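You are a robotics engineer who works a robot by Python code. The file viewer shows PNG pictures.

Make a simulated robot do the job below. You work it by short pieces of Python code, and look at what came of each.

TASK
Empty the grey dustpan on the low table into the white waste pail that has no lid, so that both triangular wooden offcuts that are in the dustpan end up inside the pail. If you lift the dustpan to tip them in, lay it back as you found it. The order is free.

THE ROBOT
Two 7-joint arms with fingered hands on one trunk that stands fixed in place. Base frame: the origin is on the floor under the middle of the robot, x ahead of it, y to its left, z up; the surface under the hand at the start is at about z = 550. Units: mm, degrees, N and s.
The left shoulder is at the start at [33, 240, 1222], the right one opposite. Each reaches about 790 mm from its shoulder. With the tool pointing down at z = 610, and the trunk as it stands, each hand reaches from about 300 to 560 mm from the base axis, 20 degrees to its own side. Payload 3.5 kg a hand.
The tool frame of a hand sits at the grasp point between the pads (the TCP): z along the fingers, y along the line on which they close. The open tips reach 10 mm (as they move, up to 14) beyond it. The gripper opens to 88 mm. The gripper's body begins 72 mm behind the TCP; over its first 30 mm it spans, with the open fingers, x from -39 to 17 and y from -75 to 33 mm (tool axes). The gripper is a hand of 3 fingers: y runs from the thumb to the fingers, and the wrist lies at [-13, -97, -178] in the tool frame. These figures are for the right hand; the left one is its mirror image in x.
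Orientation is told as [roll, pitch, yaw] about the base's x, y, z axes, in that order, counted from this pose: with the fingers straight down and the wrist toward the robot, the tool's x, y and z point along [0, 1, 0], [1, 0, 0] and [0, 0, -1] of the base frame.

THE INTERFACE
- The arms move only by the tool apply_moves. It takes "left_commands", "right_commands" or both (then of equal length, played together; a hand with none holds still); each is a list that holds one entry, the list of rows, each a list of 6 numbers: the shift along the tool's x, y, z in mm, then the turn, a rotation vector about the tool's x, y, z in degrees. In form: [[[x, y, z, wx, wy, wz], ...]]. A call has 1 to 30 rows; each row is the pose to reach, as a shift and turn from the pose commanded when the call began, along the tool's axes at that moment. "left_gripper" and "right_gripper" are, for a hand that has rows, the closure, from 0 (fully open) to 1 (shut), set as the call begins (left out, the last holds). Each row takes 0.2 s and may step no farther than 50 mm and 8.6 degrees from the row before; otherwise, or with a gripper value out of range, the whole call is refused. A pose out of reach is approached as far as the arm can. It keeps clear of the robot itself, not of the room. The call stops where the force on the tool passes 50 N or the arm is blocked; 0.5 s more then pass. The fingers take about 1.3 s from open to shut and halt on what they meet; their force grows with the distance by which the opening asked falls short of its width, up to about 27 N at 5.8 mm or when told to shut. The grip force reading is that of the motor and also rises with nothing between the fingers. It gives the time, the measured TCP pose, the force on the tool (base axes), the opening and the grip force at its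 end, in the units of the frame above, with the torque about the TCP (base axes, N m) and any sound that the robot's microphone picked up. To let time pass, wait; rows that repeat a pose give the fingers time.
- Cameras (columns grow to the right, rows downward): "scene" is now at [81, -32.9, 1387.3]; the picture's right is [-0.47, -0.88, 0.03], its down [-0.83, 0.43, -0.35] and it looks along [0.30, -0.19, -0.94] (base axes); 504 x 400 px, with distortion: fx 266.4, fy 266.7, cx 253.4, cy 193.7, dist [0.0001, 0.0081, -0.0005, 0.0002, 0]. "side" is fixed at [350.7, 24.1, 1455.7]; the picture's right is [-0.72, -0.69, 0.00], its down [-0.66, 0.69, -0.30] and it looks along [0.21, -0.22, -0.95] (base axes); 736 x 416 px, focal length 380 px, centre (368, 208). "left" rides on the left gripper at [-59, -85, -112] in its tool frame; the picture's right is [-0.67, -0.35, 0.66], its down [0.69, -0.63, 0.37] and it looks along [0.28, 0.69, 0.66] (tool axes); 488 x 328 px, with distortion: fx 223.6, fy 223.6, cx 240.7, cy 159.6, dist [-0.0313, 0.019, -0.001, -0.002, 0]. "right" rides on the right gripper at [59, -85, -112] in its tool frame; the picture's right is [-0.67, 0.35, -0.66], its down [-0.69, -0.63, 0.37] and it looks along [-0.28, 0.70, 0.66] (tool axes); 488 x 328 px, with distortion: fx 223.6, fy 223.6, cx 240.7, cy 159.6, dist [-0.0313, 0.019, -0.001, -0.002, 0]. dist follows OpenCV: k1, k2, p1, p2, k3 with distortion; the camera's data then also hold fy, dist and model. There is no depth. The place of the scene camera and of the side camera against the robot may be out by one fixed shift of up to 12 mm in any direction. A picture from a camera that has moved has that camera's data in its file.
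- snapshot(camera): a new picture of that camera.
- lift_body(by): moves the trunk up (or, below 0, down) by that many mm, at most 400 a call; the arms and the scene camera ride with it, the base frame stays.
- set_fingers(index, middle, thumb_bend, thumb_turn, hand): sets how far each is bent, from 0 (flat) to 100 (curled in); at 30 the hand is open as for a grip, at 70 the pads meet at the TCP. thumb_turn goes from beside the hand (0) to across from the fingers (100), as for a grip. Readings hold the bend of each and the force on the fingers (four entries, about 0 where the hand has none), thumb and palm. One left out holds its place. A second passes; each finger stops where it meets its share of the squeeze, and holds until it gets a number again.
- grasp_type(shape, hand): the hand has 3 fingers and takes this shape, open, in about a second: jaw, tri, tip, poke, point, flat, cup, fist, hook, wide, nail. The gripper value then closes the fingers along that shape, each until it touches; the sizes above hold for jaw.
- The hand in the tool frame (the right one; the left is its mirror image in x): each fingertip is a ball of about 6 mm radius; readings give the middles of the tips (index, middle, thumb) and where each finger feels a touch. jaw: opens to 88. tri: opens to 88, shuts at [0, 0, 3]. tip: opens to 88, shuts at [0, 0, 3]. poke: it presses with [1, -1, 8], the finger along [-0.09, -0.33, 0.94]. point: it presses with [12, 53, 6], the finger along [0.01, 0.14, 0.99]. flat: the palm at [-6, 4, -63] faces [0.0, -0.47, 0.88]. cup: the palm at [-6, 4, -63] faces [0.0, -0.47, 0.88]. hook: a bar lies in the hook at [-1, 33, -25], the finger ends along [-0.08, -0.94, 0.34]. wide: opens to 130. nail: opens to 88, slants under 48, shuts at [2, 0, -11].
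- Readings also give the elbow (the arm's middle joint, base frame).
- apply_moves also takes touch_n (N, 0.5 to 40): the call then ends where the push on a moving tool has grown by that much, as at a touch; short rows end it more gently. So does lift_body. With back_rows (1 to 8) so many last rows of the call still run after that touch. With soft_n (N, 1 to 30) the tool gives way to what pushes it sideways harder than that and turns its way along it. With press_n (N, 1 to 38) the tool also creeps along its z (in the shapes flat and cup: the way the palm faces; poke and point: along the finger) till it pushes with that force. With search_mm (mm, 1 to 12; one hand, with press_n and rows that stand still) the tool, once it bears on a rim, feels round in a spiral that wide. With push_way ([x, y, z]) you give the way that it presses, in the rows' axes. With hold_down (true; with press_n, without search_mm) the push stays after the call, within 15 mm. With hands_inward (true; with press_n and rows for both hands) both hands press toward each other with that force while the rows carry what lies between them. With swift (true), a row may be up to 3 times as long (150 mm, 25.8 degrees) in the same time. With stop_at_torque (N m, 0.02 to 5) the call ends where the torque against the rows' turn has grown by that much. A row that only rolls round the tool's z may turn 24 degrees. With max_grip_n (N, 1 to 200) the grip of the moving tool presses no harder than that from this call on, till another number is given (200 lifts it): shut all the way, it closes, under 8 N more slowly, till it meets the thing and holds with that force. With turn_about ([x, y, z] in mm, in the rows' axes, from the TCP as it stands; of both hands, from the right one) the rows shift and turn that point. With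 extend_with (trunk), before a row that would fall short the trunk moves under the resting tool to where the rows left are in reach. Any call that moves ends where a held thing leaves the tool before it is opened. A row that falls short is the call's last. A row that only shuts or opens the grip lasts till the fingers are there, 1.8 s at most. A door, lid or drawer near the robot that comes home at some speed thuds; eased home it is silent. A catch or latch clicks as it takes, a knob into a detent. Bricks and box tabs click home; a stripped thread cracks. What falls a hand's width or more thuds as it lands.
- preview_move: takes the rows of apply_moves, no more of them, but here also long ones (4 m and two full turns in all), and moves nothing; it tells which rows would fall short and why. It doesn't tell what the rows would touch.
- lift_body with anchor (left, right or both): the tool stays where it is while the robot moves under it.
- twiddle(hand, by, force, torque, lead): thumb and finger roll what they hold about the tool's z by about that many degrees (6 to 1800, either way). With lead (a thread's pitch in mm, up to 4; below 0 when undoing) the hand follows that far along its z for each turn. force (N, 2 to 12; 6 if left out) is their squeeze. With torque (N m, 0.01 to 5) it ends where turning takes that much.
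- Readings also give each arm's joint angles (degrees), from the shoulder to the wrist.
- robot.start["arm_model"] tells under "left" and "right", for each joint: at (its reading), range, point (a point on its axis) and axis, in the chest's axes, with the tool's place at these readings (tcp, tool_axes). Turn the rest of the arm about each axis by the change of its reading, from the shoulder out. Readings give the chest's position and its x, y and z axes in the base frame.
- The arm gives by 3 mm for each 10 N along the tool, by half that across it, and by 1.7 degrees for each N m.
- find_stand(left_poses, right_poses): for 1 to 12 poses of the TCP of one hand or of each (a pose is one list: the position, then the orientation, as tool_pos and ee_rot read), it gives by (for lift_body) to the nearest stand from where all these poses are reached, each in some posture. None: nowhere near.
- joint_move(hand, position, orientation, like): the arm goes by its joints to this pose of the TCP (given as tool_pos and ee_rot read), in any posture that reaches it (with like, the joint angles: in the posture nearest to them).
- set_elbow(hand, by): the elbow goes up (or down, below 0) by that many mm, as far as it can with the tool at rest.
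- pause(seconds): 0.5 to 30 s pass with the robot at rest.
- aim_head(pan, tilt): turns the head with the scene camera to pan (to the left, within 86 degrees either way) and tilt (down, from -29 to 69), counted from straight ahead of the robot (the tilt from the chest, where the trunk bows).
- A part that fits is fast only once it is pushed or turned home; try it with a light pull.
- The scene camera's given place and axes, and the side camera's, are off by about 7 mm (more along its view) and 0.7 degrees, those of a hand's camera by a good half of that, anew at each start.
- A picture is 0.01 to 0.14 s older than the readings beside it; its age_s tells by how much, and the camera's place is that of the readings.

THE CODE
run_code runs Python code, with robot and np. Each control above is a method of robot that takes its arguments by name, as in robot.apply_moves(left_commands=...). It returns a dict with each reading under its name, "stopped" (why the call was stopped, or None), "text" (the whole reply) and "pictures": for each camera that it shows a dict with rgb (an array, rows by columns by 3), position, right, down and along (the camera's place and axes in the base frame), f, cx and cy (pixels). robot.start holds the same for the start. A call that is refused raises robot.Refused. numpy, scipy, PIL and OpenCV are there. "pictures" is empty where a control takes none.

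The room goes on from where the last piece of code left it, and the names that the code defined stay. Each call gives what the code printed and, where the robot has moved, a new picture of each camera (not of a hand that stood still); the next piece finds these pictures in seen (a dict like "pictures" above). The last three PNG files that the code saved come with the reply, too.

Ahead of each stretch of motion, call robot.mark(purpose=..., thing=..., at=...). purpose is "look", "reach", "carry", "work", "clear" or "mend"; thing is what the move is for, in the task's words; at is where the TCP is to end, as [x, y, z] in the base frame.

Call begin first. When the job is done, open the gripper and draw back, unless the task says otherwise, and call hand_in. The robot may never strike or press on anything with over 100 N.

Request:
begin()

```text
The code runs in /workdir/runs/start0.
time_s: 0.0
left_tool_pos: [278.7, 10.1, 864.0]
left_ee_rot: [0.0, 0.0, 0.0]
left_wrist_force: [0.4, 0.1, -0.2]
left_torque: [-0.02, 0.0, 0.01]
left_grip_width: 87.4
left_grip_force: 0.0
left_shape: jaw
left_bend: [30.0, 30.0, 30.0, 97.0]
left_finger forces: [0.1, 0.0, 0.0, 0.1, 0.0, 0.0]
left_fingertips: [[-5.4, 49.0, 2.5], [8.8, 50.2, 2.1], [-0.1, -50.6, 0.9]]
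left_joint angles: [8.2, 8.7, -58.4, 125.9, 19.7, -125.7, 97.5]
left_elbow: [68.3, 257.2, 922.5]
right_tool_pos: [255.0, -228.9, 841.5]
right_ee_rot: [0.0, 0.0, -0.1]
right_wrist_force: [0.7, 1.1, -0.3]
right_torque: [-0.01, 0.0, -0.02]
right_grip_width: 87.4
right_grip_force: 0.0
right_shape: jaw
right_bend: [30.0, 30.0, 30.0, 97.0]
right_finger forces: [0.1, 0.0, 0.0, 0.1, 0.1, 0.1]
right_fingertips: [[4.8, 48.6, 1.8], [-8.8, 49.5, 2.8], [0.1, -49.7, 0.7]]
right_joint angles: [-11.1, 53.5, -37.5, 143.2, 22.0, -86.9, 85.7]
right_elbow: [-12.1, -473.7, 1031.9]
trunk travel left (down, up): [-299.0, 156.0]
chest position: [-9.7, -0.6, 1222.8]
chest axes: [[0.9978, 0.0001, -0.0662], [0.0, 1.0, 0.001], [0.0662, -0.001, 0.9978]]
head pan, tilt: [-27.8, 66.2]
at 0 s; pictures: scene, right, left, side
```

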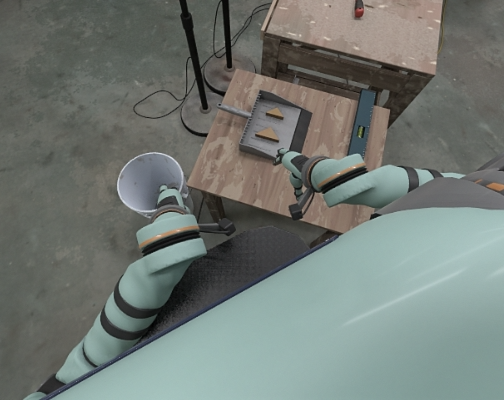

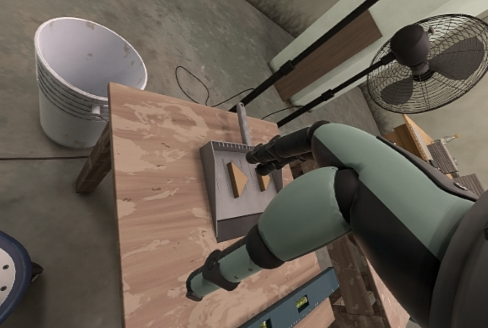

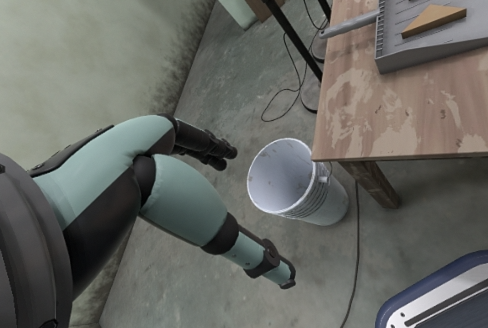

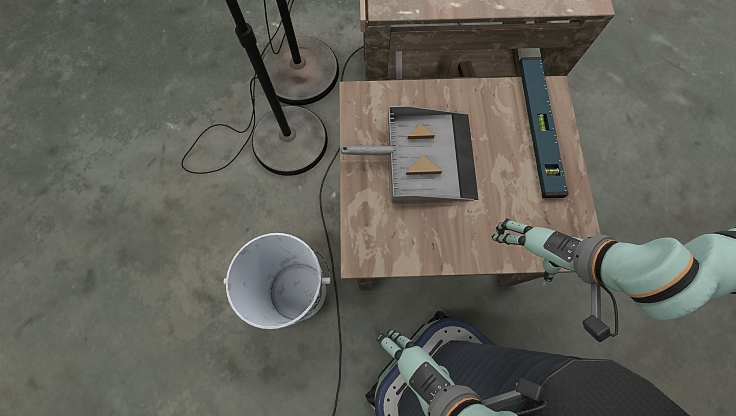

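```python
import cv2, json
from PIL import Image
S=robot.start
print(S.keys())
for k,p in S['pictures'].items():
    print(k,{a:(b if a!='rgb' else b.shape) for a,b in p.items()})
print(json.dumps(S['arm_model']))
def save(p,name,box=None,z=3):
    im=p['rgb']
    if box: im=im[box[1]:box[3],box[0]:box[2]]
    im=cv2.resize(im,None,fx=z,fy=z,interpolation=cv2.INTER_CUBIC)
    Image.fromarray(im).save(name)
P=S['pictures']
save(P['side'],'a.png',(320,60,520,240),6)
save(P['scene'],'b.png',(180,60,340,200),7)
save(P['right'],'c.png',(170,80,330,260),6)
```

```text
dict_keys(['stopped', 'text', 'time_s', 'left_tool_pos', 'left_ee_rot', 'left_wrist_force', 'left_torque', 'left_grip_width', 'left_grip_force', 'left_shape', 'left_bend', 'left_finger forces', 'left_fingertips', 'left_joint angles', 'left_elbow', 'right_tool_pos', 'right_ee_rot', 'right_wrist_force', 'right_torque', 'right_grip_width', 'right_grip_force', 'right_shape', 'right_bend', 'right_finger forces', 'right_fingertips', 'right_joint angles', 'right_elbow', 'trunk travel left (down, up)', 'chest position', 'chest axes', 'head pan, tilt', 'pictures', 'arm_model'])
scene {'position': array([  81. ,  -32.9, 1387.3]), 'right': array([-0.466 , -0.8843,  0.03  ]), 'down': array([-0.8341,  0.4278, -0.3483]), 'along': array([ 0.2951, -0.1874, -0.9369]), 'f': 266.4, 'cx': 253.4, 'cy': 193.7, 'fy': 266.7, 'dist': array([ 0.0001,  0.0081, -0.0005,  0.0002,  0.    ]), 'model': 'radial', 'age_s': 0.116, 'rgb': (400, 504, 3)}
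right {'position': array([ 168.7, -170.9,  954.8]), 'right': array([ 0.3485, -0.67  ,  0.6554]), 'down': array([-0.6304, -0.6851, -0.3651]), 'along': array([ 0.6937, -0.2859, -0.6611]), 'f': 223.6, 'cx': 240.7, 'cy': 159.6, 'fy': 223.6, 'dist': array([-0.0313,  0.019 , -0.001 , -0.002 ,  0.    ]), 'model': 'radial', 'age_s': 0.131, 'rgb': (328, 488, 3)}
left {'position': array([193.3, -47. , 974.9]), 'right': array([-0.3493, -0.6683, -0.6568]), 'down': array([-0.6284,  0.687 , -0.3649]), 'along': array([ 0.6952,  0.2852, -0.6599]), 'f': 223.6, 'cx': 240.7, 'cy': 159.6, 'fy': 223.6, 'dist': array([-0.0313,  0.019 , -0.001 , -0.002 ,  0.    ]), 'model': 'radial', 'age_s': 0.114, 'rgb': (328, 488, 3)}
side {'position': array([ 350.7,   24.1, 1455.7]), 'right': array([-0.7233, -0.6905,  0.    ]), 'down': array([-0.6579,  0.6891, -0.3039]), 'along': array([ 0.2099, -0.2198, -0.9527]), 'f': 380.1, 'cx': 368.0, 'cy': 208.0, 'age_s': 0.12, 'rgb': (416, 736, 3)}
{"left": {"at": [8.22, 8.73, -58.38, 125.93, 19.68, -125.74, 97.46], "range": [[-66.0, 170.0], [-23.0, 147.0], [-147.0, 147.0], [2.0, 144.0], [-164.0, 164.0], [-164.0, 164.0], [-172.0, 172.0]], "point": [[39.3, 174.2, 1.0], [42.2, 241.6, 1.1], [55.0, 254.9, -87.3], [99.4, 261.1, -295.3], [140.7, 178.1, -270.9], [203.3, 25.3, -168.4], [239.3, 25.2, -210.0]], "axis": [[0.0001, -0.9556, -0.2946], [0.9897, -0.0422, 0.1372], [-0.142, -0.1478, 0.9788], [-0.8538, -0.4821, -0.1966], [-0.3223, 0.786, -0.5276], [-0.9766, 0.113, -0.1832], [-0.654, 0.0006, 0.7565]], "slides": [false, false, false, false, false, false, false], "tcp": [311.9, 12.5, -339.3], "tool_axes": [[0.0006, 1.0, -0.0002], [0.9978, -0.0006, 0.0671], [0.0671, -0.0003, -0.9978]]}, "right": {"at": [-11.05, 53.54, -37.49, 143.21, 21.99, -86.87, 85.65], "range": [[-66.0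, 170.0], [-23.0, 147.0], [-147.0, 147.0], [2.0, 144.0], [-164.0, 164.0], [-164.0, 164.0], [-172.0, 172.0]], "point": [[39.3, -171.8, 1.3], [35.5, -239.1, 1.7], [21.6, -311.4, -50.6], [9.6, -470.9, -190.8], [73.5, -401.3, -207.4], [180.1, -239.7, -190.4], [216.0, -239.7, -232.0]], "axis": [[-0.0002, -0.955, 0.2965], [-0.9815, 0.0569, 0.1826], [-0.1542, -0.8005, -0.5792], [0.6872, -0.5081, 0.5192], [0.5486, 0.8315, 0.0876], [0.9806, -0.0649, 0.185], [0.6529, -0.0009, -0.7574]], "slides": [false, false, false, false, false, false, false], "tcp": [288.5, -227.2, -361.5], "tool_axes": [[-0.0005, 1.0, -0.0016], [0.9979, 0.0006, 0.0656], [0.0656, -0.0015, -0.9978]]}}
at 0 s; pictures: a.png, b.png, c.png
```

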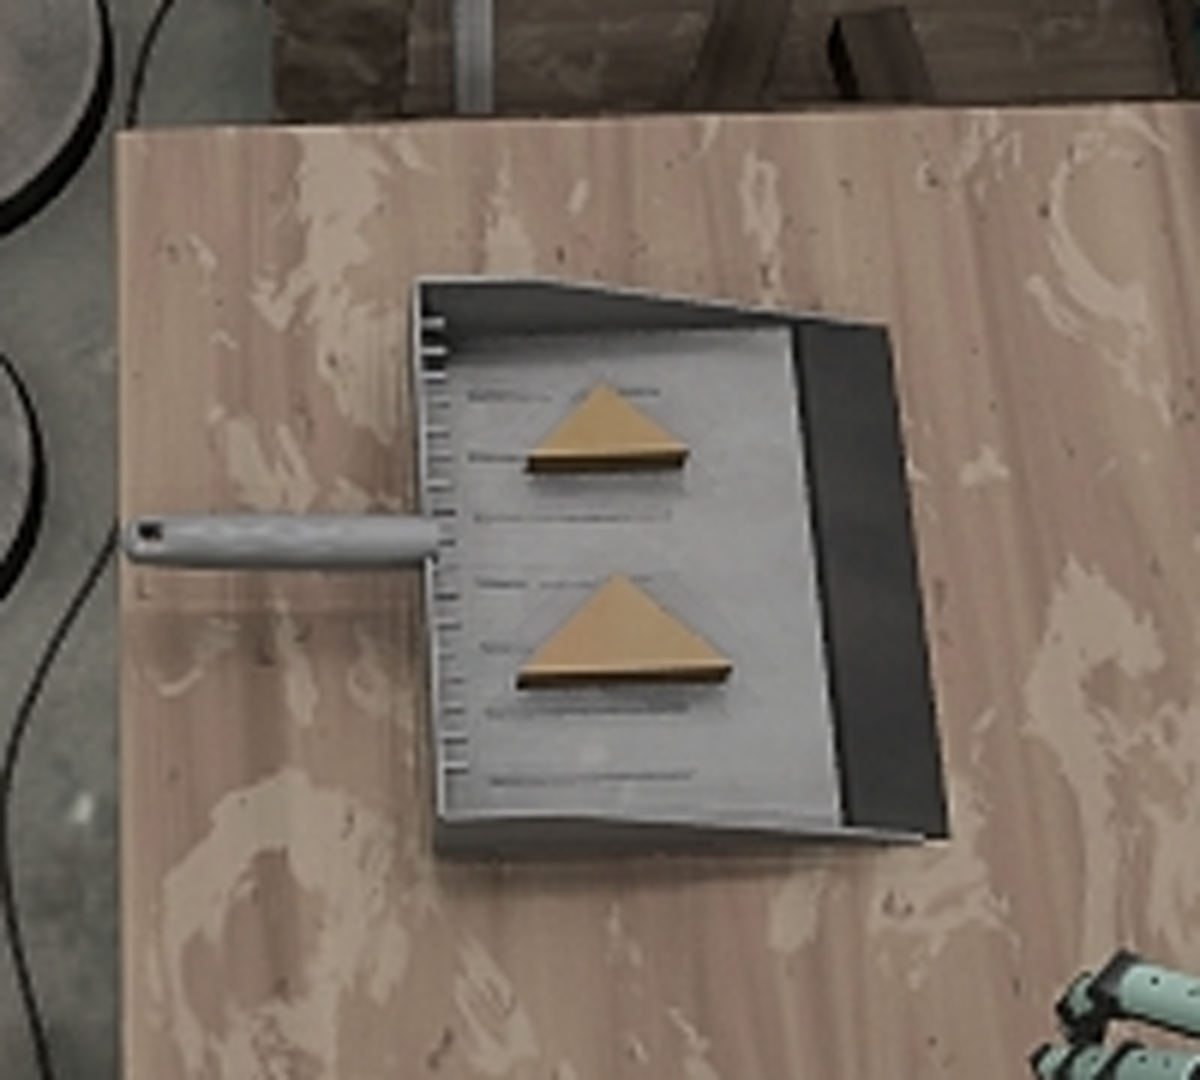

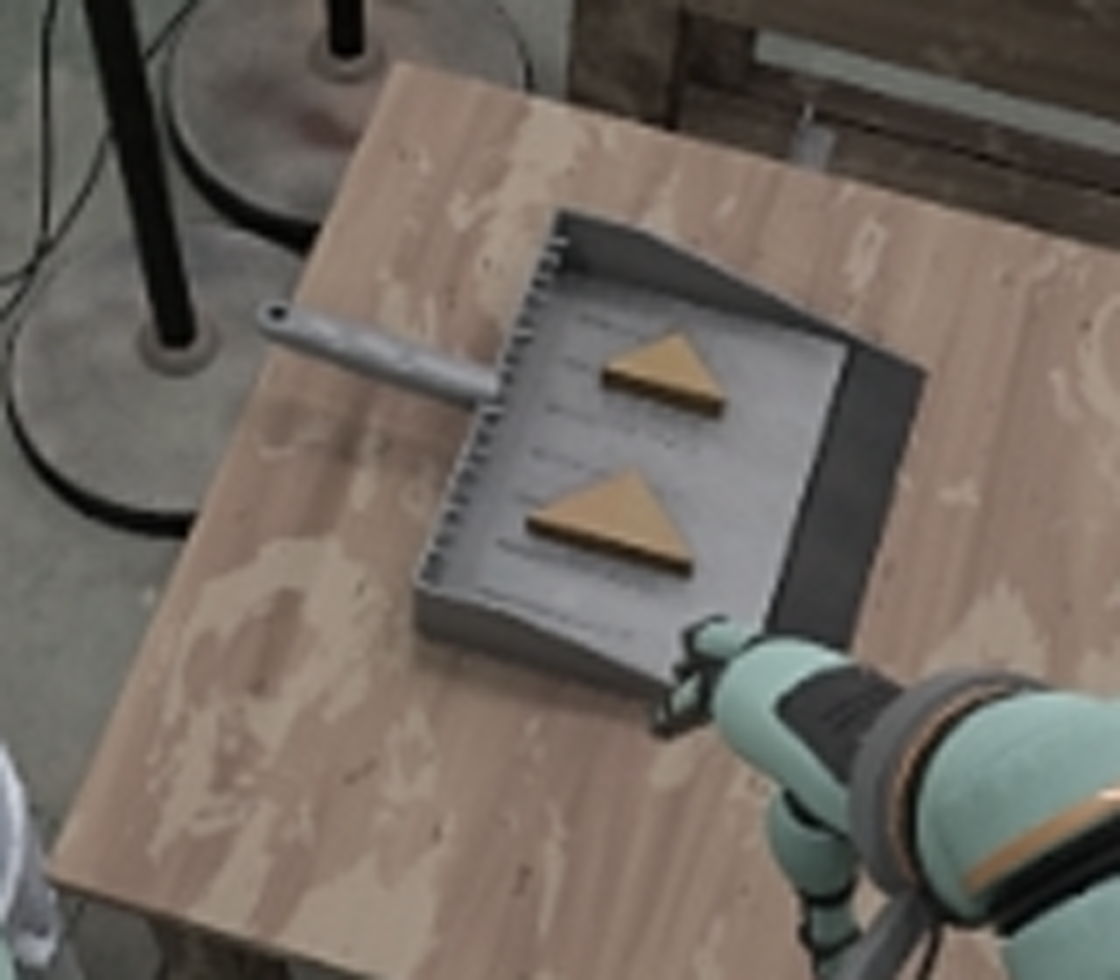

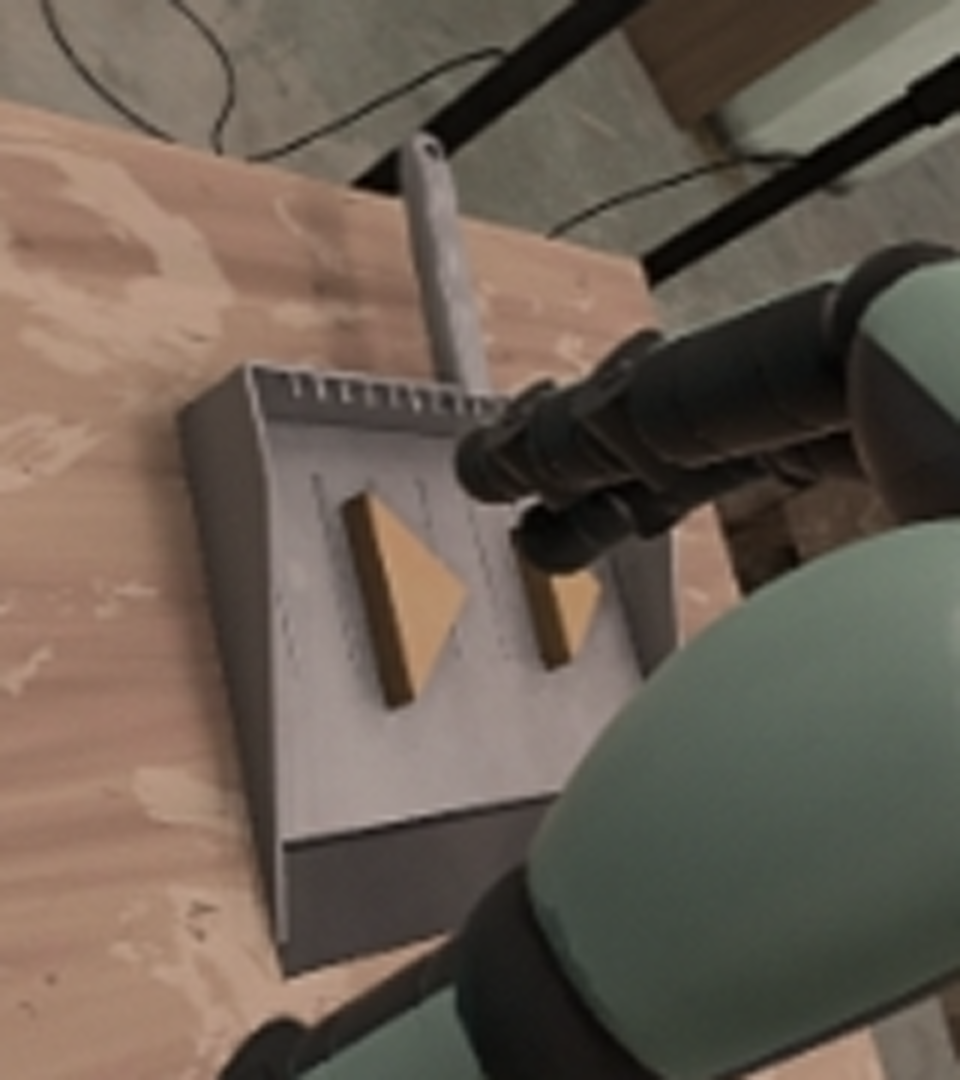

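```python
def K(p): return np.array([[p['f'],0,p['cx']],[0,p.get('fy',p['f']),p['cy']],[0,0,1.]])
def Rm(p): return np.array([p['right'],p['down'],p['along']]).T
def ray(p,u,v):
    n=cv2.undistortPoints(np.array([[[u,v]]],float),K(p),np.array(p.get('dist',np.zeros(5)),float))[0,0]
    d=Rm(p)@np.array([n[0],n[1],1]); return np.array(p['position'],float),d/np.linalg.norm(d)
def proj(p,X):
    X=np.atleast_2d(np.array(X,float)); c=(X-p['position'])@Rm(p)
    return cv2.projectPoints(c,np.zeros(3),np.zeros(3),K(p),np.array(p.get('dist',np.zeros(5)),float))[0][:,0]
def onz(p,u,v,z):
    o,d=ray(p,u,v); return o+d*(z-o[2])/d[2]
def tri(obs):
    A=np.zeros((3,3));b=np.zeros(3);rs=[]
    for p,u,v in obs:
        o,d=ray(p,u,v);M=np.eye(3)-np.outer(d,d);A+=M;b+=M@o;rs.append((o,M))
    X=np.linalg.solve(A,b)
    return X.round(1),[round(np.linalg.norm(M@(X-o)),1) for o,M in rs]
def cz(box,z): return lambda u,v:(box[0]+(u+.5)/z-.5,box[1]+(v+.5)/z-.5)
a=cz((320,60),6);b=cz((180,60),7);c=cz((170,80),6)
sd,sc,ri,le=P['side'],P['scene'],P['right'],P['left']
pts={
'hole':[(sd,*a(150,531)),(sc,*b(276,316)),(ri,*c(428,150))],
'near back top':[(sd,*a(441,817)),(sc,*b(419,585)),(ri,*c(247,367))],
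'near back bot':[(sd,*a(438,858)),(sc,*b(417,632)),(ri,*c(180,418))],
'far back top':[(sd,*a(417,281)),(sc,*b(558,210))],
'far lip':[(sd,*a(888,326)),(sc,*b(927,372))],
'near lip':[(sd,*a(948,838)),(ri,*c(286,977))],
'big apex':[(sd,*a(619,573)),(sc,*b(636,467)),(ri,*c(470,592))],
'big L':[(sd,*a(517,677)),(sc,*b(528,513)),(ri,*c(367,491))],
'big R':[(sd,*a(732,667)),(sc,*b(693,563)),(ri,*c(414,697))],
'sm apex':[(sd,*a(604,381)),(sc,*b(680,329)),(ri,*c(602,590))],
'sm L':[(sd,*a(527,457)),(sc,*b(603,368))],
'sm R':[(sd,*a(688,450)),(sc,*b(725,400)),(ri,*c(569,660))],
'table far left':[(sd,*a(118,132)),(sc,*b(398,63)),(ri,*c(640,260))],
'table near left':[(sd,341.5,277.5),(sc,*b(48,872)),(ri,108.5,83),(le,311.5,159.5)],
}
for k,o in pts.items(): print(k,tri(o))
save(sd,'a.png',(210,215,350,345),7)
save(le,'b.png',(230,0,488,240),4)
save(ri,'c.png',(20,0,170,160),6)
```

```text
hole (array([ 684.9, -241.5,  606.4]), [np.float64(3.1), np.float64(4.8), np.float64(1.8)])
near back top (array([ 517.2, -237.7,  595.1]), [np.float64(1.0), np.float64(3.6), np.float64(2.8)])
near back bot (array([ 515.4, -236.7,  551.2]), [np.float64(0.8), np.float64(4.1), np.float64(3.3)])
far back top (array([ 694.5, -412.4,  585.4]), [np.float64(4.6), np.float64(4.6)])
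far lip (array([ 540.6, -564.6,  541. ]), [np.float64(5.7), np.float64(5.7)])
near lip (array([ 366.6, -392. ,  549.2]), [np.float64(0.6), np.float64(0.6)])
big apex (array([ 541.5, -377. ,  571. ]), [np.float64(2.3), np.float64(4.5), np.float64(2.4)])
big L (array([ 541.8, -313.3,  569.9]), [np.float64(0.8), np.float64(3.5), np.float64(2.7)])
big R (array([ 478.3, -375.1,  572. ]), [np.float64(3.6), np.float64(5.0), np.float64(1.4)])
sm apex (array([ 607.9, -442.6,  568.1]), [np.float64(3.1), np.float64(5.4), np.float64(2.6)])
sm L (array([ 610.4, -395.3,  559. ]), [np.float64(3.5), np.float64(3.5)])
sm R (array([ 559. , -441.4,  567.5]), [np.float64(4.2), np.float64(5.0), np.float64(0.9)])
table far left (array([ 862.4, -396.8,  548.1]), [np.float64(3.3), np.float64(6.2), np.float64(3.3)])
table near left (array([477.7, -15.4, 549.8]), [np.float64(1.9), np.float64(0.5), np.float64(2.6), np.float64(3.9)])
at 0 s; pictures: a.png, b.png, c.png
```

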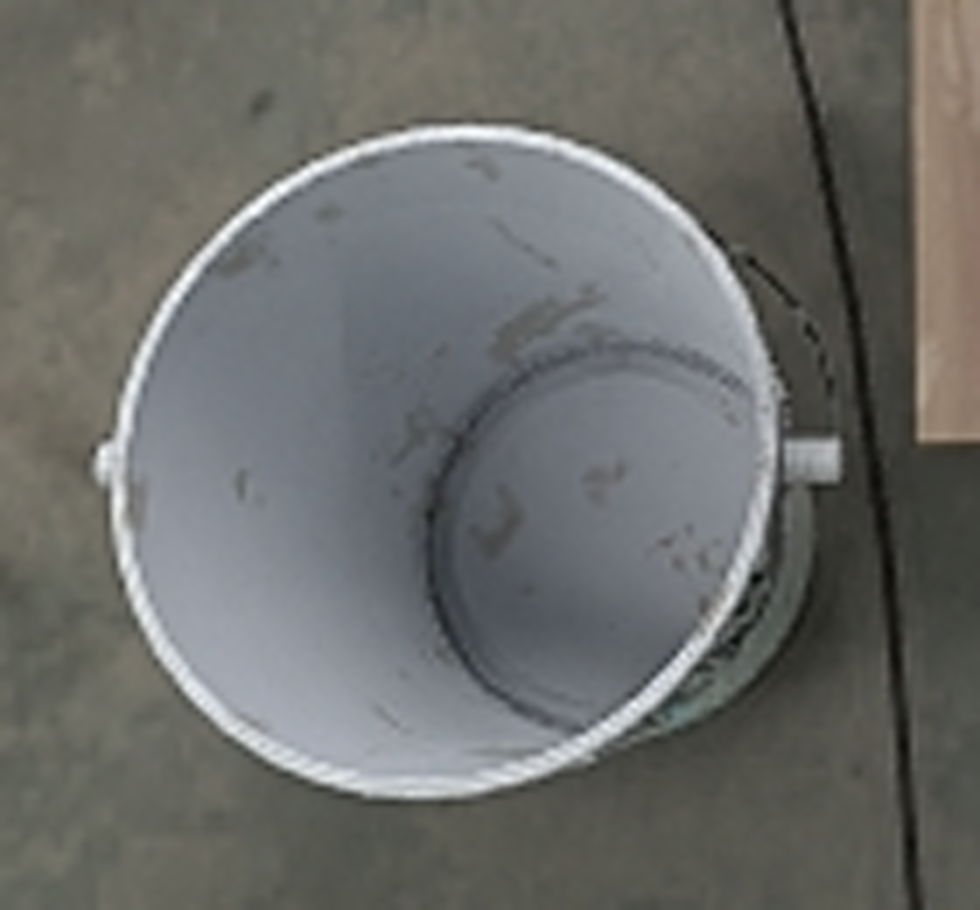

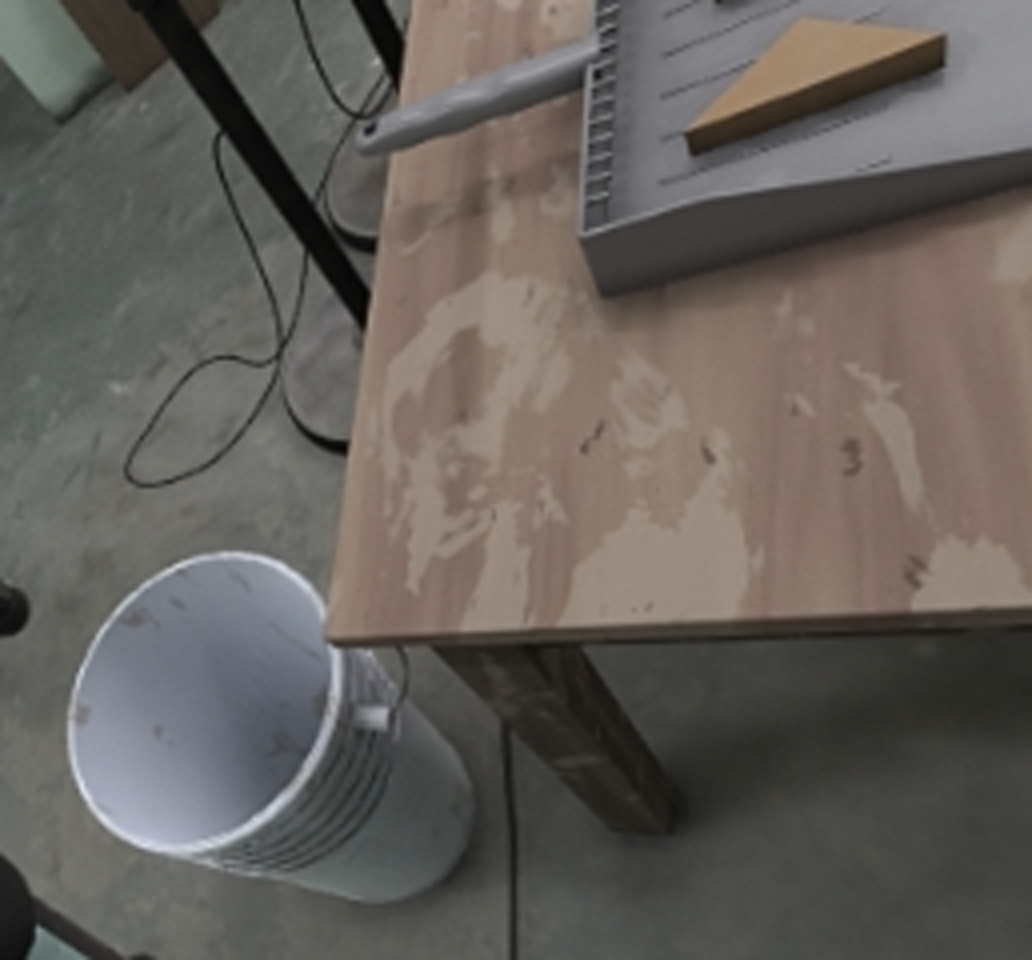

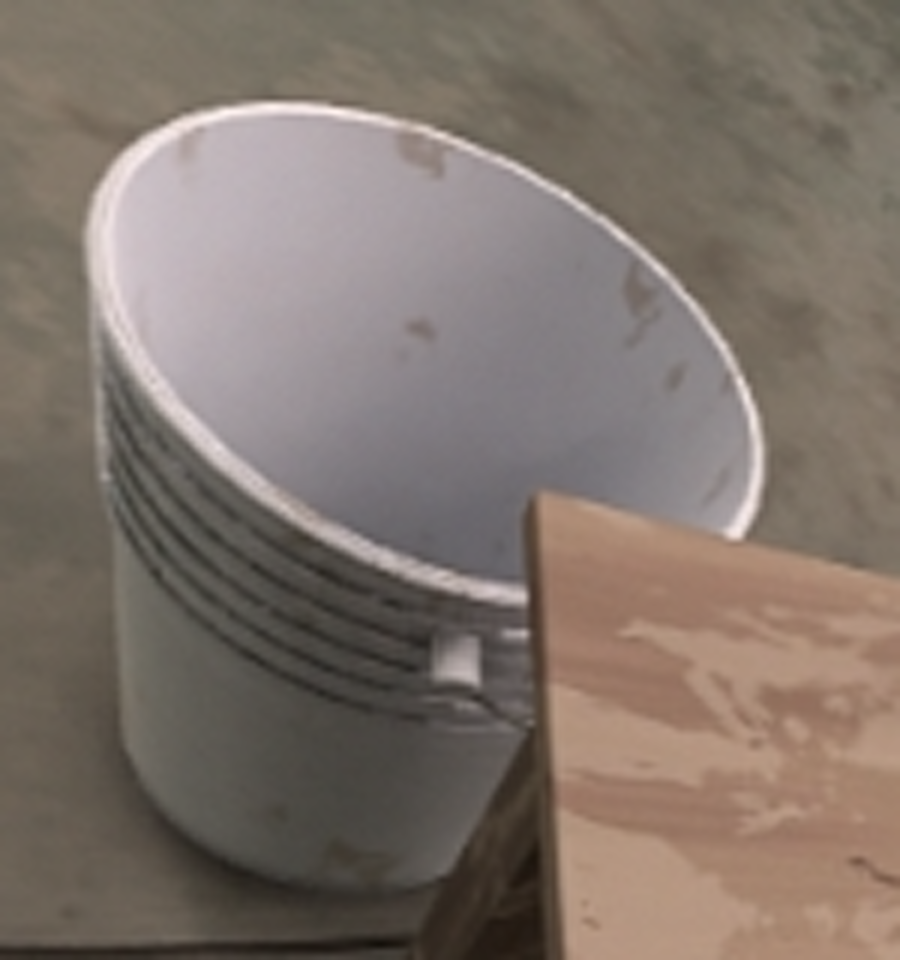

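```python
from scipy.optimize import least_squares
a2=cz((210,215),7); l2=cz((230,0),4); r2=cz((20,0),6)
rim=[(sd,*a2(*q)) for q in [(470,132),(250,212),(120,470),(190,680),(420,788),(660,690),(772,440),(690,225)]]+\
[(le,*l2(*q)) for q in [(230,555),(110,625),(73,730),(110,825),(180,851),(280,800),(335,690),(310,595)]]+\
[(ri,*r2(*q)) for q in [(280,108),(100,240),(200,435),(400,570),(755,450),(620,235),(440,135)]]
def res(x): return [np.hypot(*(onz(p,u,v,x[2])[:2]-x[:2]))-x[3] for p,u,v in rim]
r=least_squares(res,[600,150,370,140]);print(r.x,np.round(r.fun,1))
pts['hole'].append((le,*l2(370,130)))
pts['near back top'].append((le,*l2(581,238)))
pts['near back bot'].append((le,*l2(603,297)))
pts['big apex'].append((le,*l2(799,19)))
pts['big L'].append((le,*l2(686,134)))
pts['big R'].append((le,*l2(946,35)))
for k,o in pts.items(): print(k,tri(o), tri([q for q in o if q[0] is not sc]) if len(o)>2 else '')
print('handle root',tri([(sd,*a(425,537)),(sc,*b(490,388)),(ri,*c(465,385)),(le,*l2(590,55))]))
print('handle end',tri([(sd,*a(126,539)),(sc,*b(260,315)),(ri,*c(422,135)),(le,*l2(357,143))]))
for n,(u,v) in dict(tnr=(603,270),tfr=(567,76),tnl=(341.5,277.5),tfl=(339.5,82)).items(): print(n,onz(sd,u,v,550))
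print('fan base1',onz(sd,289,138,30),'2',onz(sd,300,70,30))
save(sc,'a.png',None,3); save(ri,'b.png',None,3); save(sd,'c.png',None,2)
```

```text
[633.03857798 109.89982188 394.44185143 127.14453668] [ 1.9  1.1 -0.4 -1.   0.4  1.7  3.   2.9 -2.7 -1.4  1.3  2.7  2.5 -3.1
 -3.9 -5.5 -2.3 -3.  -1.2  4.4  1.7  0.8  0. ]
hole (array([ 685.5, -240.4,  606.5]), [np.float64(3.8), np.float64(4.5), np.float64(2.6), np.float64(3.7)]) (array([ 687.9, -241.6,  605.9]), [np.float64(2.8), np.float64(1.3), np.float64(4.1)])
near back top (array([ 518.7, -236.6,  593.9]), [np.float64(2.1), np.float64(3.2), np.float64(3.9), np.float64(4.9)]) (array([ 520.1, -237.3,  593.5]), [np.float64(2.3), np.float64(3.2), np.float64(4.9)])
near back bot (array([ 516.7, -235.4,  550.2]), [np.float64(2.7), np.float64(2.9), np.float64(4.7), np.float64(5.1)]) (array([ 517.5, -236.5,  549.8]), [np.float64(2.5), np.float64(3.7), np.float64(5.6)])
far back top (array([ 694.5, -412.4,  585.4]), [np.float64(4.6), np.float64(4.6)]) 
far lip (array([ 540.6, -564.6,  541. ]), [np.float64(5.7), np.float64(5.7)]) 
near lip (array([ 366.6, -392. ,  549.2]), [np.float64(0.6), np.float64(0.6)]) 
big apex (array([ 544.1, -376.8,  567.6]), [np.float64(3.9), np.float64(3.4), np.float64(4.2), np.float64(5.7)]) (array([ 545.7, -378.7,  566.4]), [np.float64(3.5), np.float64(3.1), np.float64(6.2)])
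big L (array([ 543.7, -313. ,  566.9]), [np.float64(2.4), np.float64(2.3), np.float64(4.0), np.float64(4.2)]) (array([ 544.5, -314.1,  566.3]), [np.float64(2.2), np.float64(3.2), np.float64(4.8)])
big R (array([ 480.4, -375.5,  568.4]), [np.float64(4.8), np.float64(4.2), np.float64(2.7), np.float64(4.0)]) (array([ 482.2, -378.1,  566.7]), [np.float64(3.8), np.float64(1.3), np.float64(4.8)])
sm apex (array([ 607.9, -442.6,  568.1]), [np.float64(3.1), np.float64(5.4), np.float64(2.6)]) (array([ 609.3, -446.5,  567. ]), [np.float64(0.1), np.float64(0.1)])
sm L (array([ 610.4, -395.3,  559. ]), [np.float64(3.5), np.float64(3.5)]) 
sm R (array([ 559. , -441.4,  567.5]), [np.float64(4.2), np.float64(5.0), np.float64(0.9)]) (array([ 560.6, -444.9,  566.6]), [np.float64(1.5), np.float64(1.5)])
table far left (array([ 862.4, -396.8,  548.1]), [np.float64(3.3), np.float64(6.2), np.float64(3.3)]) (array([ 865.6, -399.2,  548.7]), [np.float64(0.7), np.float64(0.7)])
table near left (array([477.7, -15.4, 549.8]), [np.float64(1.9), np.float64(0.5), np.float64(2.6), np.float64(3.9)]) (array([477.5, -15.5, 549.8]), [np.float64(1.7), np.float64(2.6), np.float64(4.1)])
handle root (array([ 606.3, -321. ,  592.9]), [np.float64(4.5), np.float64(3.4), np.float64(1.1), np.float64(3.6)])
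handle end (array([ 691.5, -233.1,  603.9]), [np.float64(2.5), np.float64(3.9), np.float64(4.2), np.float64(4.3)])
tnr [  39.30320722 -458.72359993  550.        ]
tfr [ 414.51706806 -853.22068575  550.        ]
tnl [476.4876255  -16.91498263 550.        ]
tfl [ 863.33943906 -397.36497783  550.        ]
fan base1 [1116.05482176 -298.95216757   30.        ] 2 [1329.22892741 -562.274751     30.        ]
at 0 s; pictures: a.png, b.png, c.png
```

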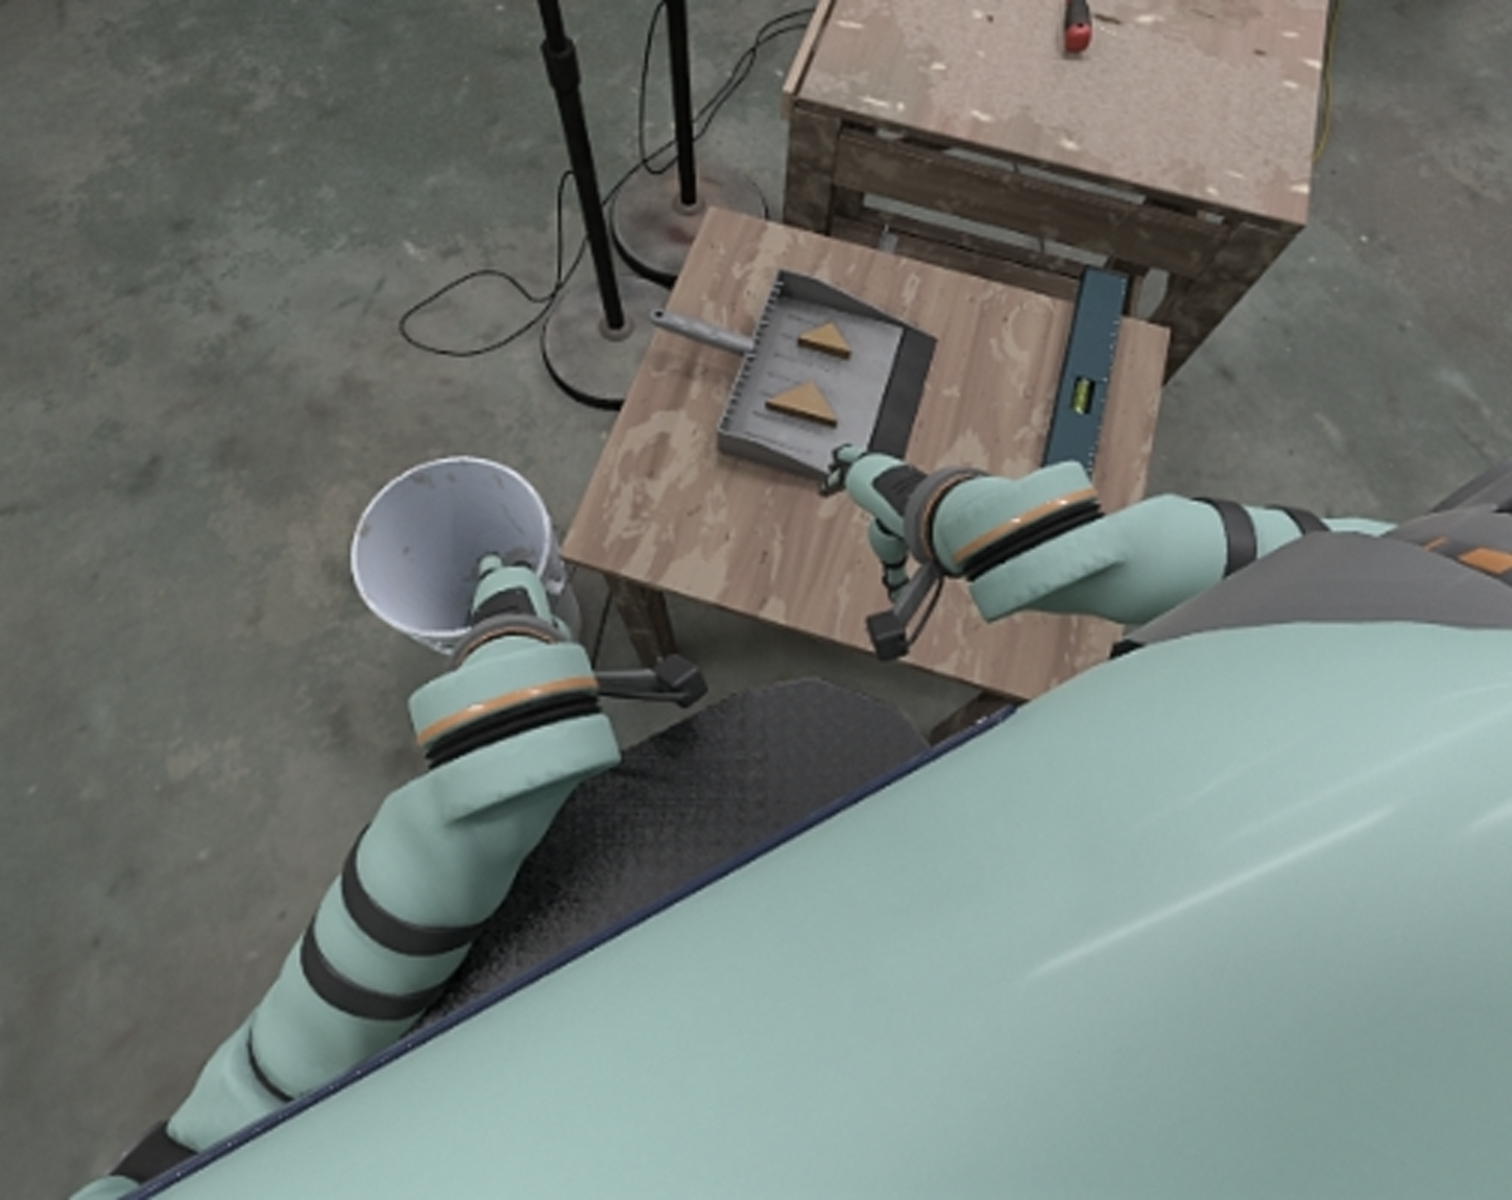

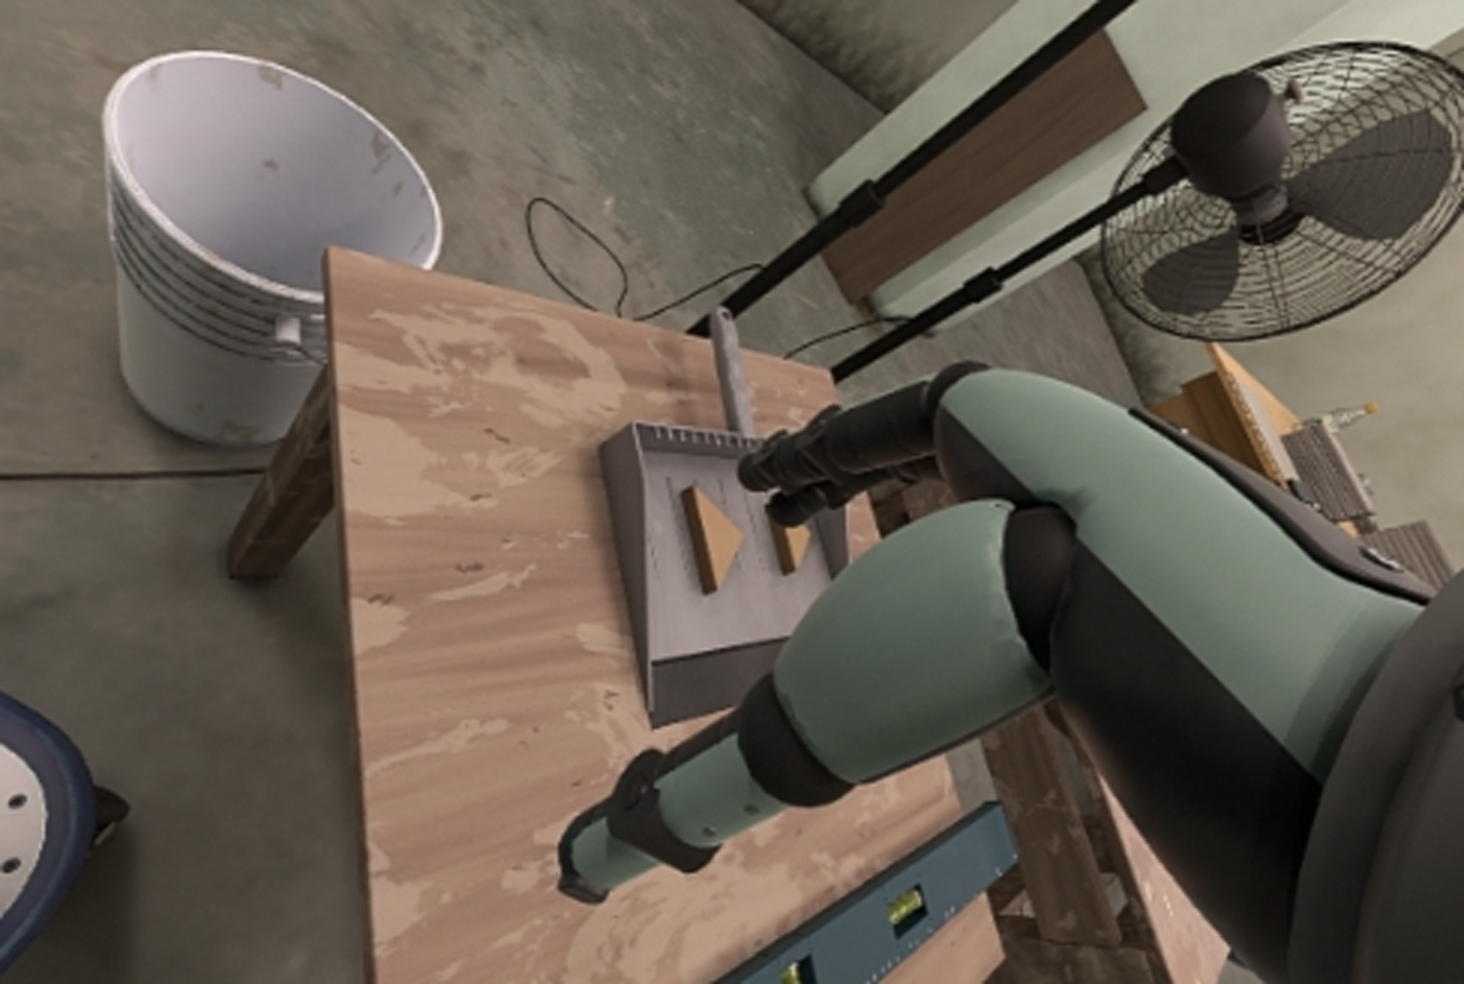

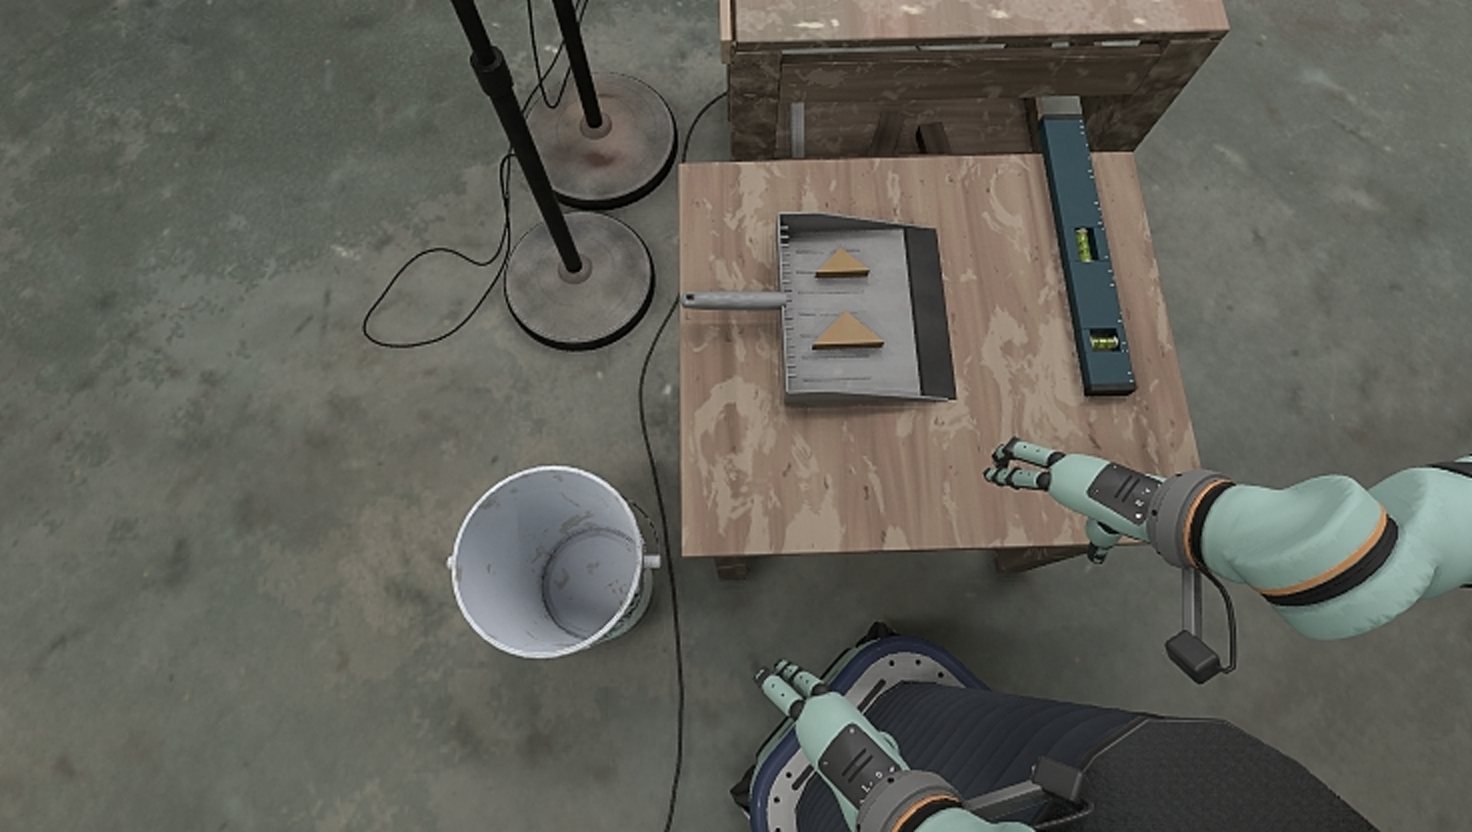

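```python
def fs(**k):
    try:
        r=robot.find_stand(**k); return {a:b for a,b in r.items() if a not in('pictures',)}
    except robot.Refused as e: return 'REF '+str(e)
print(fs(right_poses=[[650,-277,598,0,0,-45]]))
for nm,k in dict(
 big=dict(right_poses=[[526,-360,562,0,0,-45]]),
 small=dict(right_poses=[[597,-432,562,0,0,-45]]),
 pailR=dict(right_poses=[[600,80,480,0,0,20]]),
 pailR2=dict(right_poses=[[633,110,430,0,0,30]]),
 pailR3=dict(right_poses=[[600,80,550,0,-20,20]]),
 Lhandle=dict(left_poses=[[650,-277,598,0,0,-45]]),
 Lhandle2=dict(left_poses=[[650,-277,598,0,-30,-45]]),
 Lpail=dict(left_poses=[[633,330,620,0,0,0]]),
 ).items(): print(nm,fs(**k).get('text'))
```

```text
{'stopped': None, 'text': 'by: -200.0', 'by': -200.0}
big by: -200.0
small by: -200.0
pailR by: None
pailR2 by: None
pailR3 by: -200.0
Lhandle by: None
Lhandle2 by: None
Lpail by: -200.0
at 0 s; pictures: scene, side
```

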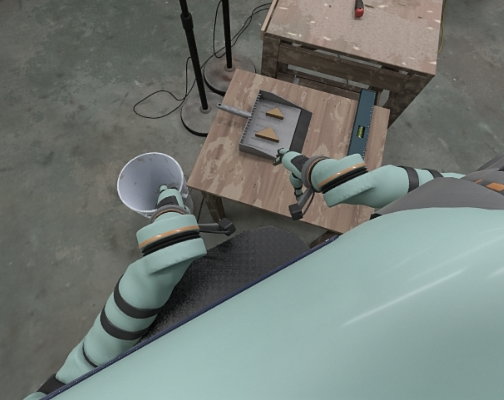

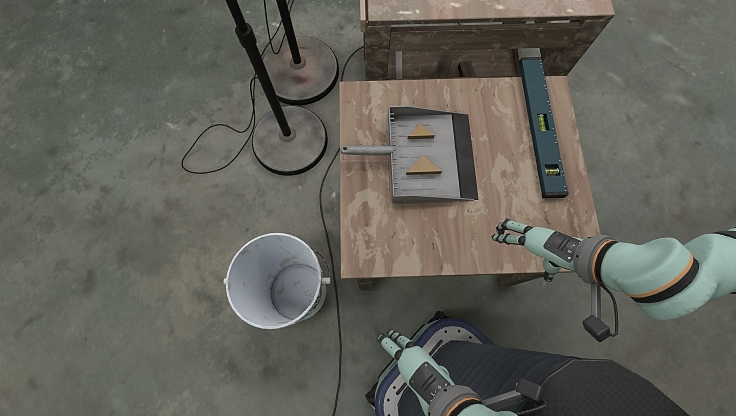

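```python
for pos in [(633,110,560),(633,110,520),(633,110,480),(610,90,520),(610,90,480),(610,90,450)]:
    out=[]
    for o in [(0,0,20),(0,-15,30),(0,-30,30),(0,-45,30),(20,-20,0),(25,0,-45)]:
        out.append(fs(right_poses=[list(pos)+list(o)])['by'])
    print(pos,out)
```

```text
(633, 110, 560) [None, None, None, None, None, None]
(633, 110, 520) [None, None, None, None, None, None]
(633, 110, 480) [None, None, None, None, None, None]
(610, 90, 520) [None, None, None, None, None, None]
(610, 90, 480) [None, None, None, None, None, None]
(610, 90, 450) [None, None, None, None, None, None]
at 0 s; pictures: scene, side
```

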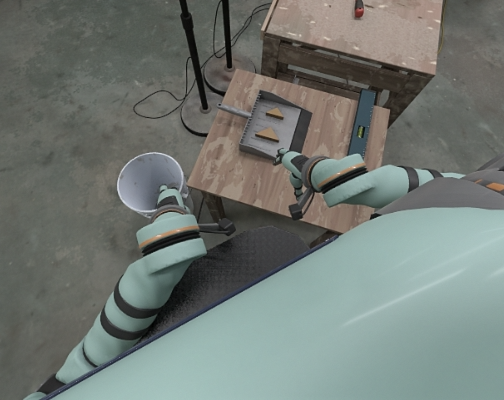

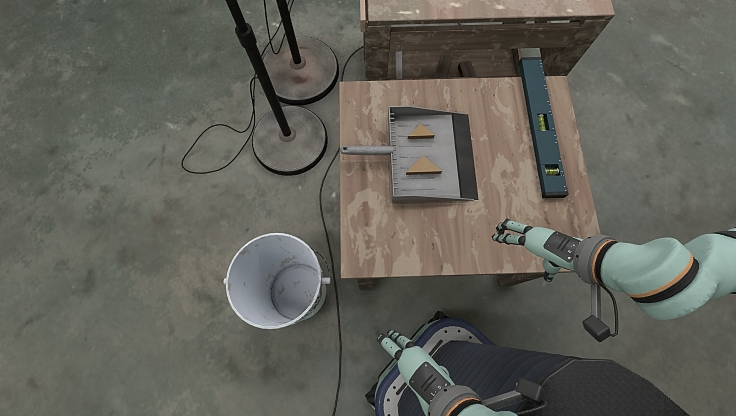

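```python
from scipy.spatial.transform import Rotation as Rot
R0=np.array([[0,1,0],[1,0,0],[0,0,-1.]]).T
def Rof(rpy): return Rot.from_euler('xyz',rpy,degrees=True).as_matrix()@R0
def rpyof(R): return Rot.from_matrix(R@R0.T).as_euler('xyz',degrees=True)
AM=S['arm_model']
def fk(h,q,full=False):
    m=AM[h];R=np.eye(3);t=np.zeros(3);pts=[]
    for i in range(7):
        ax=np.array(m['axis'][i]);ax=ax/np.linalg.norm(ax);p=np.array(m['point'][i])
        pts.append(R@p+t)
        Ri=Rot.from_rotvec(ax*np.radians(q[i]-m['at'][i])).as_matrix()
        t=t+R@(p-Ri@p);R=R@Ri
    out=(R@np.array(m['tcp'])+t,R@np.array(m['tool_axes']).T)
    return out+(np.array(pts),) if full else out
m=AM['right'];pp=np.array(m['point']);print(np.linalg.norm(np.diff(np.vstack([pp,m['tcp']]),axis=0),axis=1))
print(np.linalg.norm(pp[3]-pp[1]),np.linalg.norm(pp[5]-pp[3]),np.linalg.norm(np.array(m['tcp'])-pp[5]))
TA=np.array(m['tool_axes']).T
print('wrist in tool',TA.T@(pp[5]-m['tcp']),TA.T@(pp[6]-m['tcp']),TA.T@np.array(m['axis'][6]))
def rows_to(p0,R0_,p1,R1):
    return list(R0_.T@(np.array(p1)-p0))+list(np.degrees(Rot.from_matrix(R0_.T@R1).as_rotvec()))
p0=np.array(S['right_tool_pos']);Rr=Rof(S['right_ee_rot'])
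for tg in [(610,90,520,0,-20,30),(600,80,550,0,-20,20),(580,60,480,0,-10,30)]:
    r=robot.preview_move(right_commands=[[rows_to(p0,Rr,tg[:3],Rof(tg[3:]))]]);print(r['text'])
```

```text
[ 67.40838227  90.30941258 212.69764926  95.93190293 194.33764432
  54.94879435 148.9387458 ]
302.4207334162127 287.26964684769604 202.9335359175511
wrist in tool [ -12.71956  -96.9557  -177.81587] [ -12.67095  -63.86005 -133.95235] [-1.4610000e-05  6.0184293e-01  7.9856531e-01]
right hand would fall short: row 1 (row 1: the arm is stretched; short by 179.0 mm and 11.0 degrees; the last pose is in reach with the trunk moved by -250.0 mm; with extend_with the robot looks for a place from which the rows are in reach)
right fingertips at the last pose, as now bent (base frame): [[646.0, 119.0, 536.0], [654.0, 108.0, 536.0], [568.0, 68.0, 504.0]]
right hand would fall short: row 1 (row 1: the arm is stretched; short by 146.0 mm and 7.0 degrees; the last pose is in reach with the trunk moved by -200.0 mm; with extend_with the robot looks for a place from which the rows are in reach)
right fingertips at the last pose, as now bent (base frame): [[641.0, 102.0, 566.0], [647.0, 90.0, 566.0], [555.0, 65.0, 534.0]]
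right hand would fall short: row 1 (row 1: the arm is stretched; short by 181.0 mm and 10.0 degrees; the last pose is in reach with the trunk moved by -250.0 mm; with extend_with the robot looks for a place from which the rows are in reach)
right fingertips at the last pose, as now bent (base frame): [[618.0, 90.0, 488.0], [626.0, 79.0, 487.0], [536.0, 37.0, 472.0]]
at 0 s; pictures: scene, side
```

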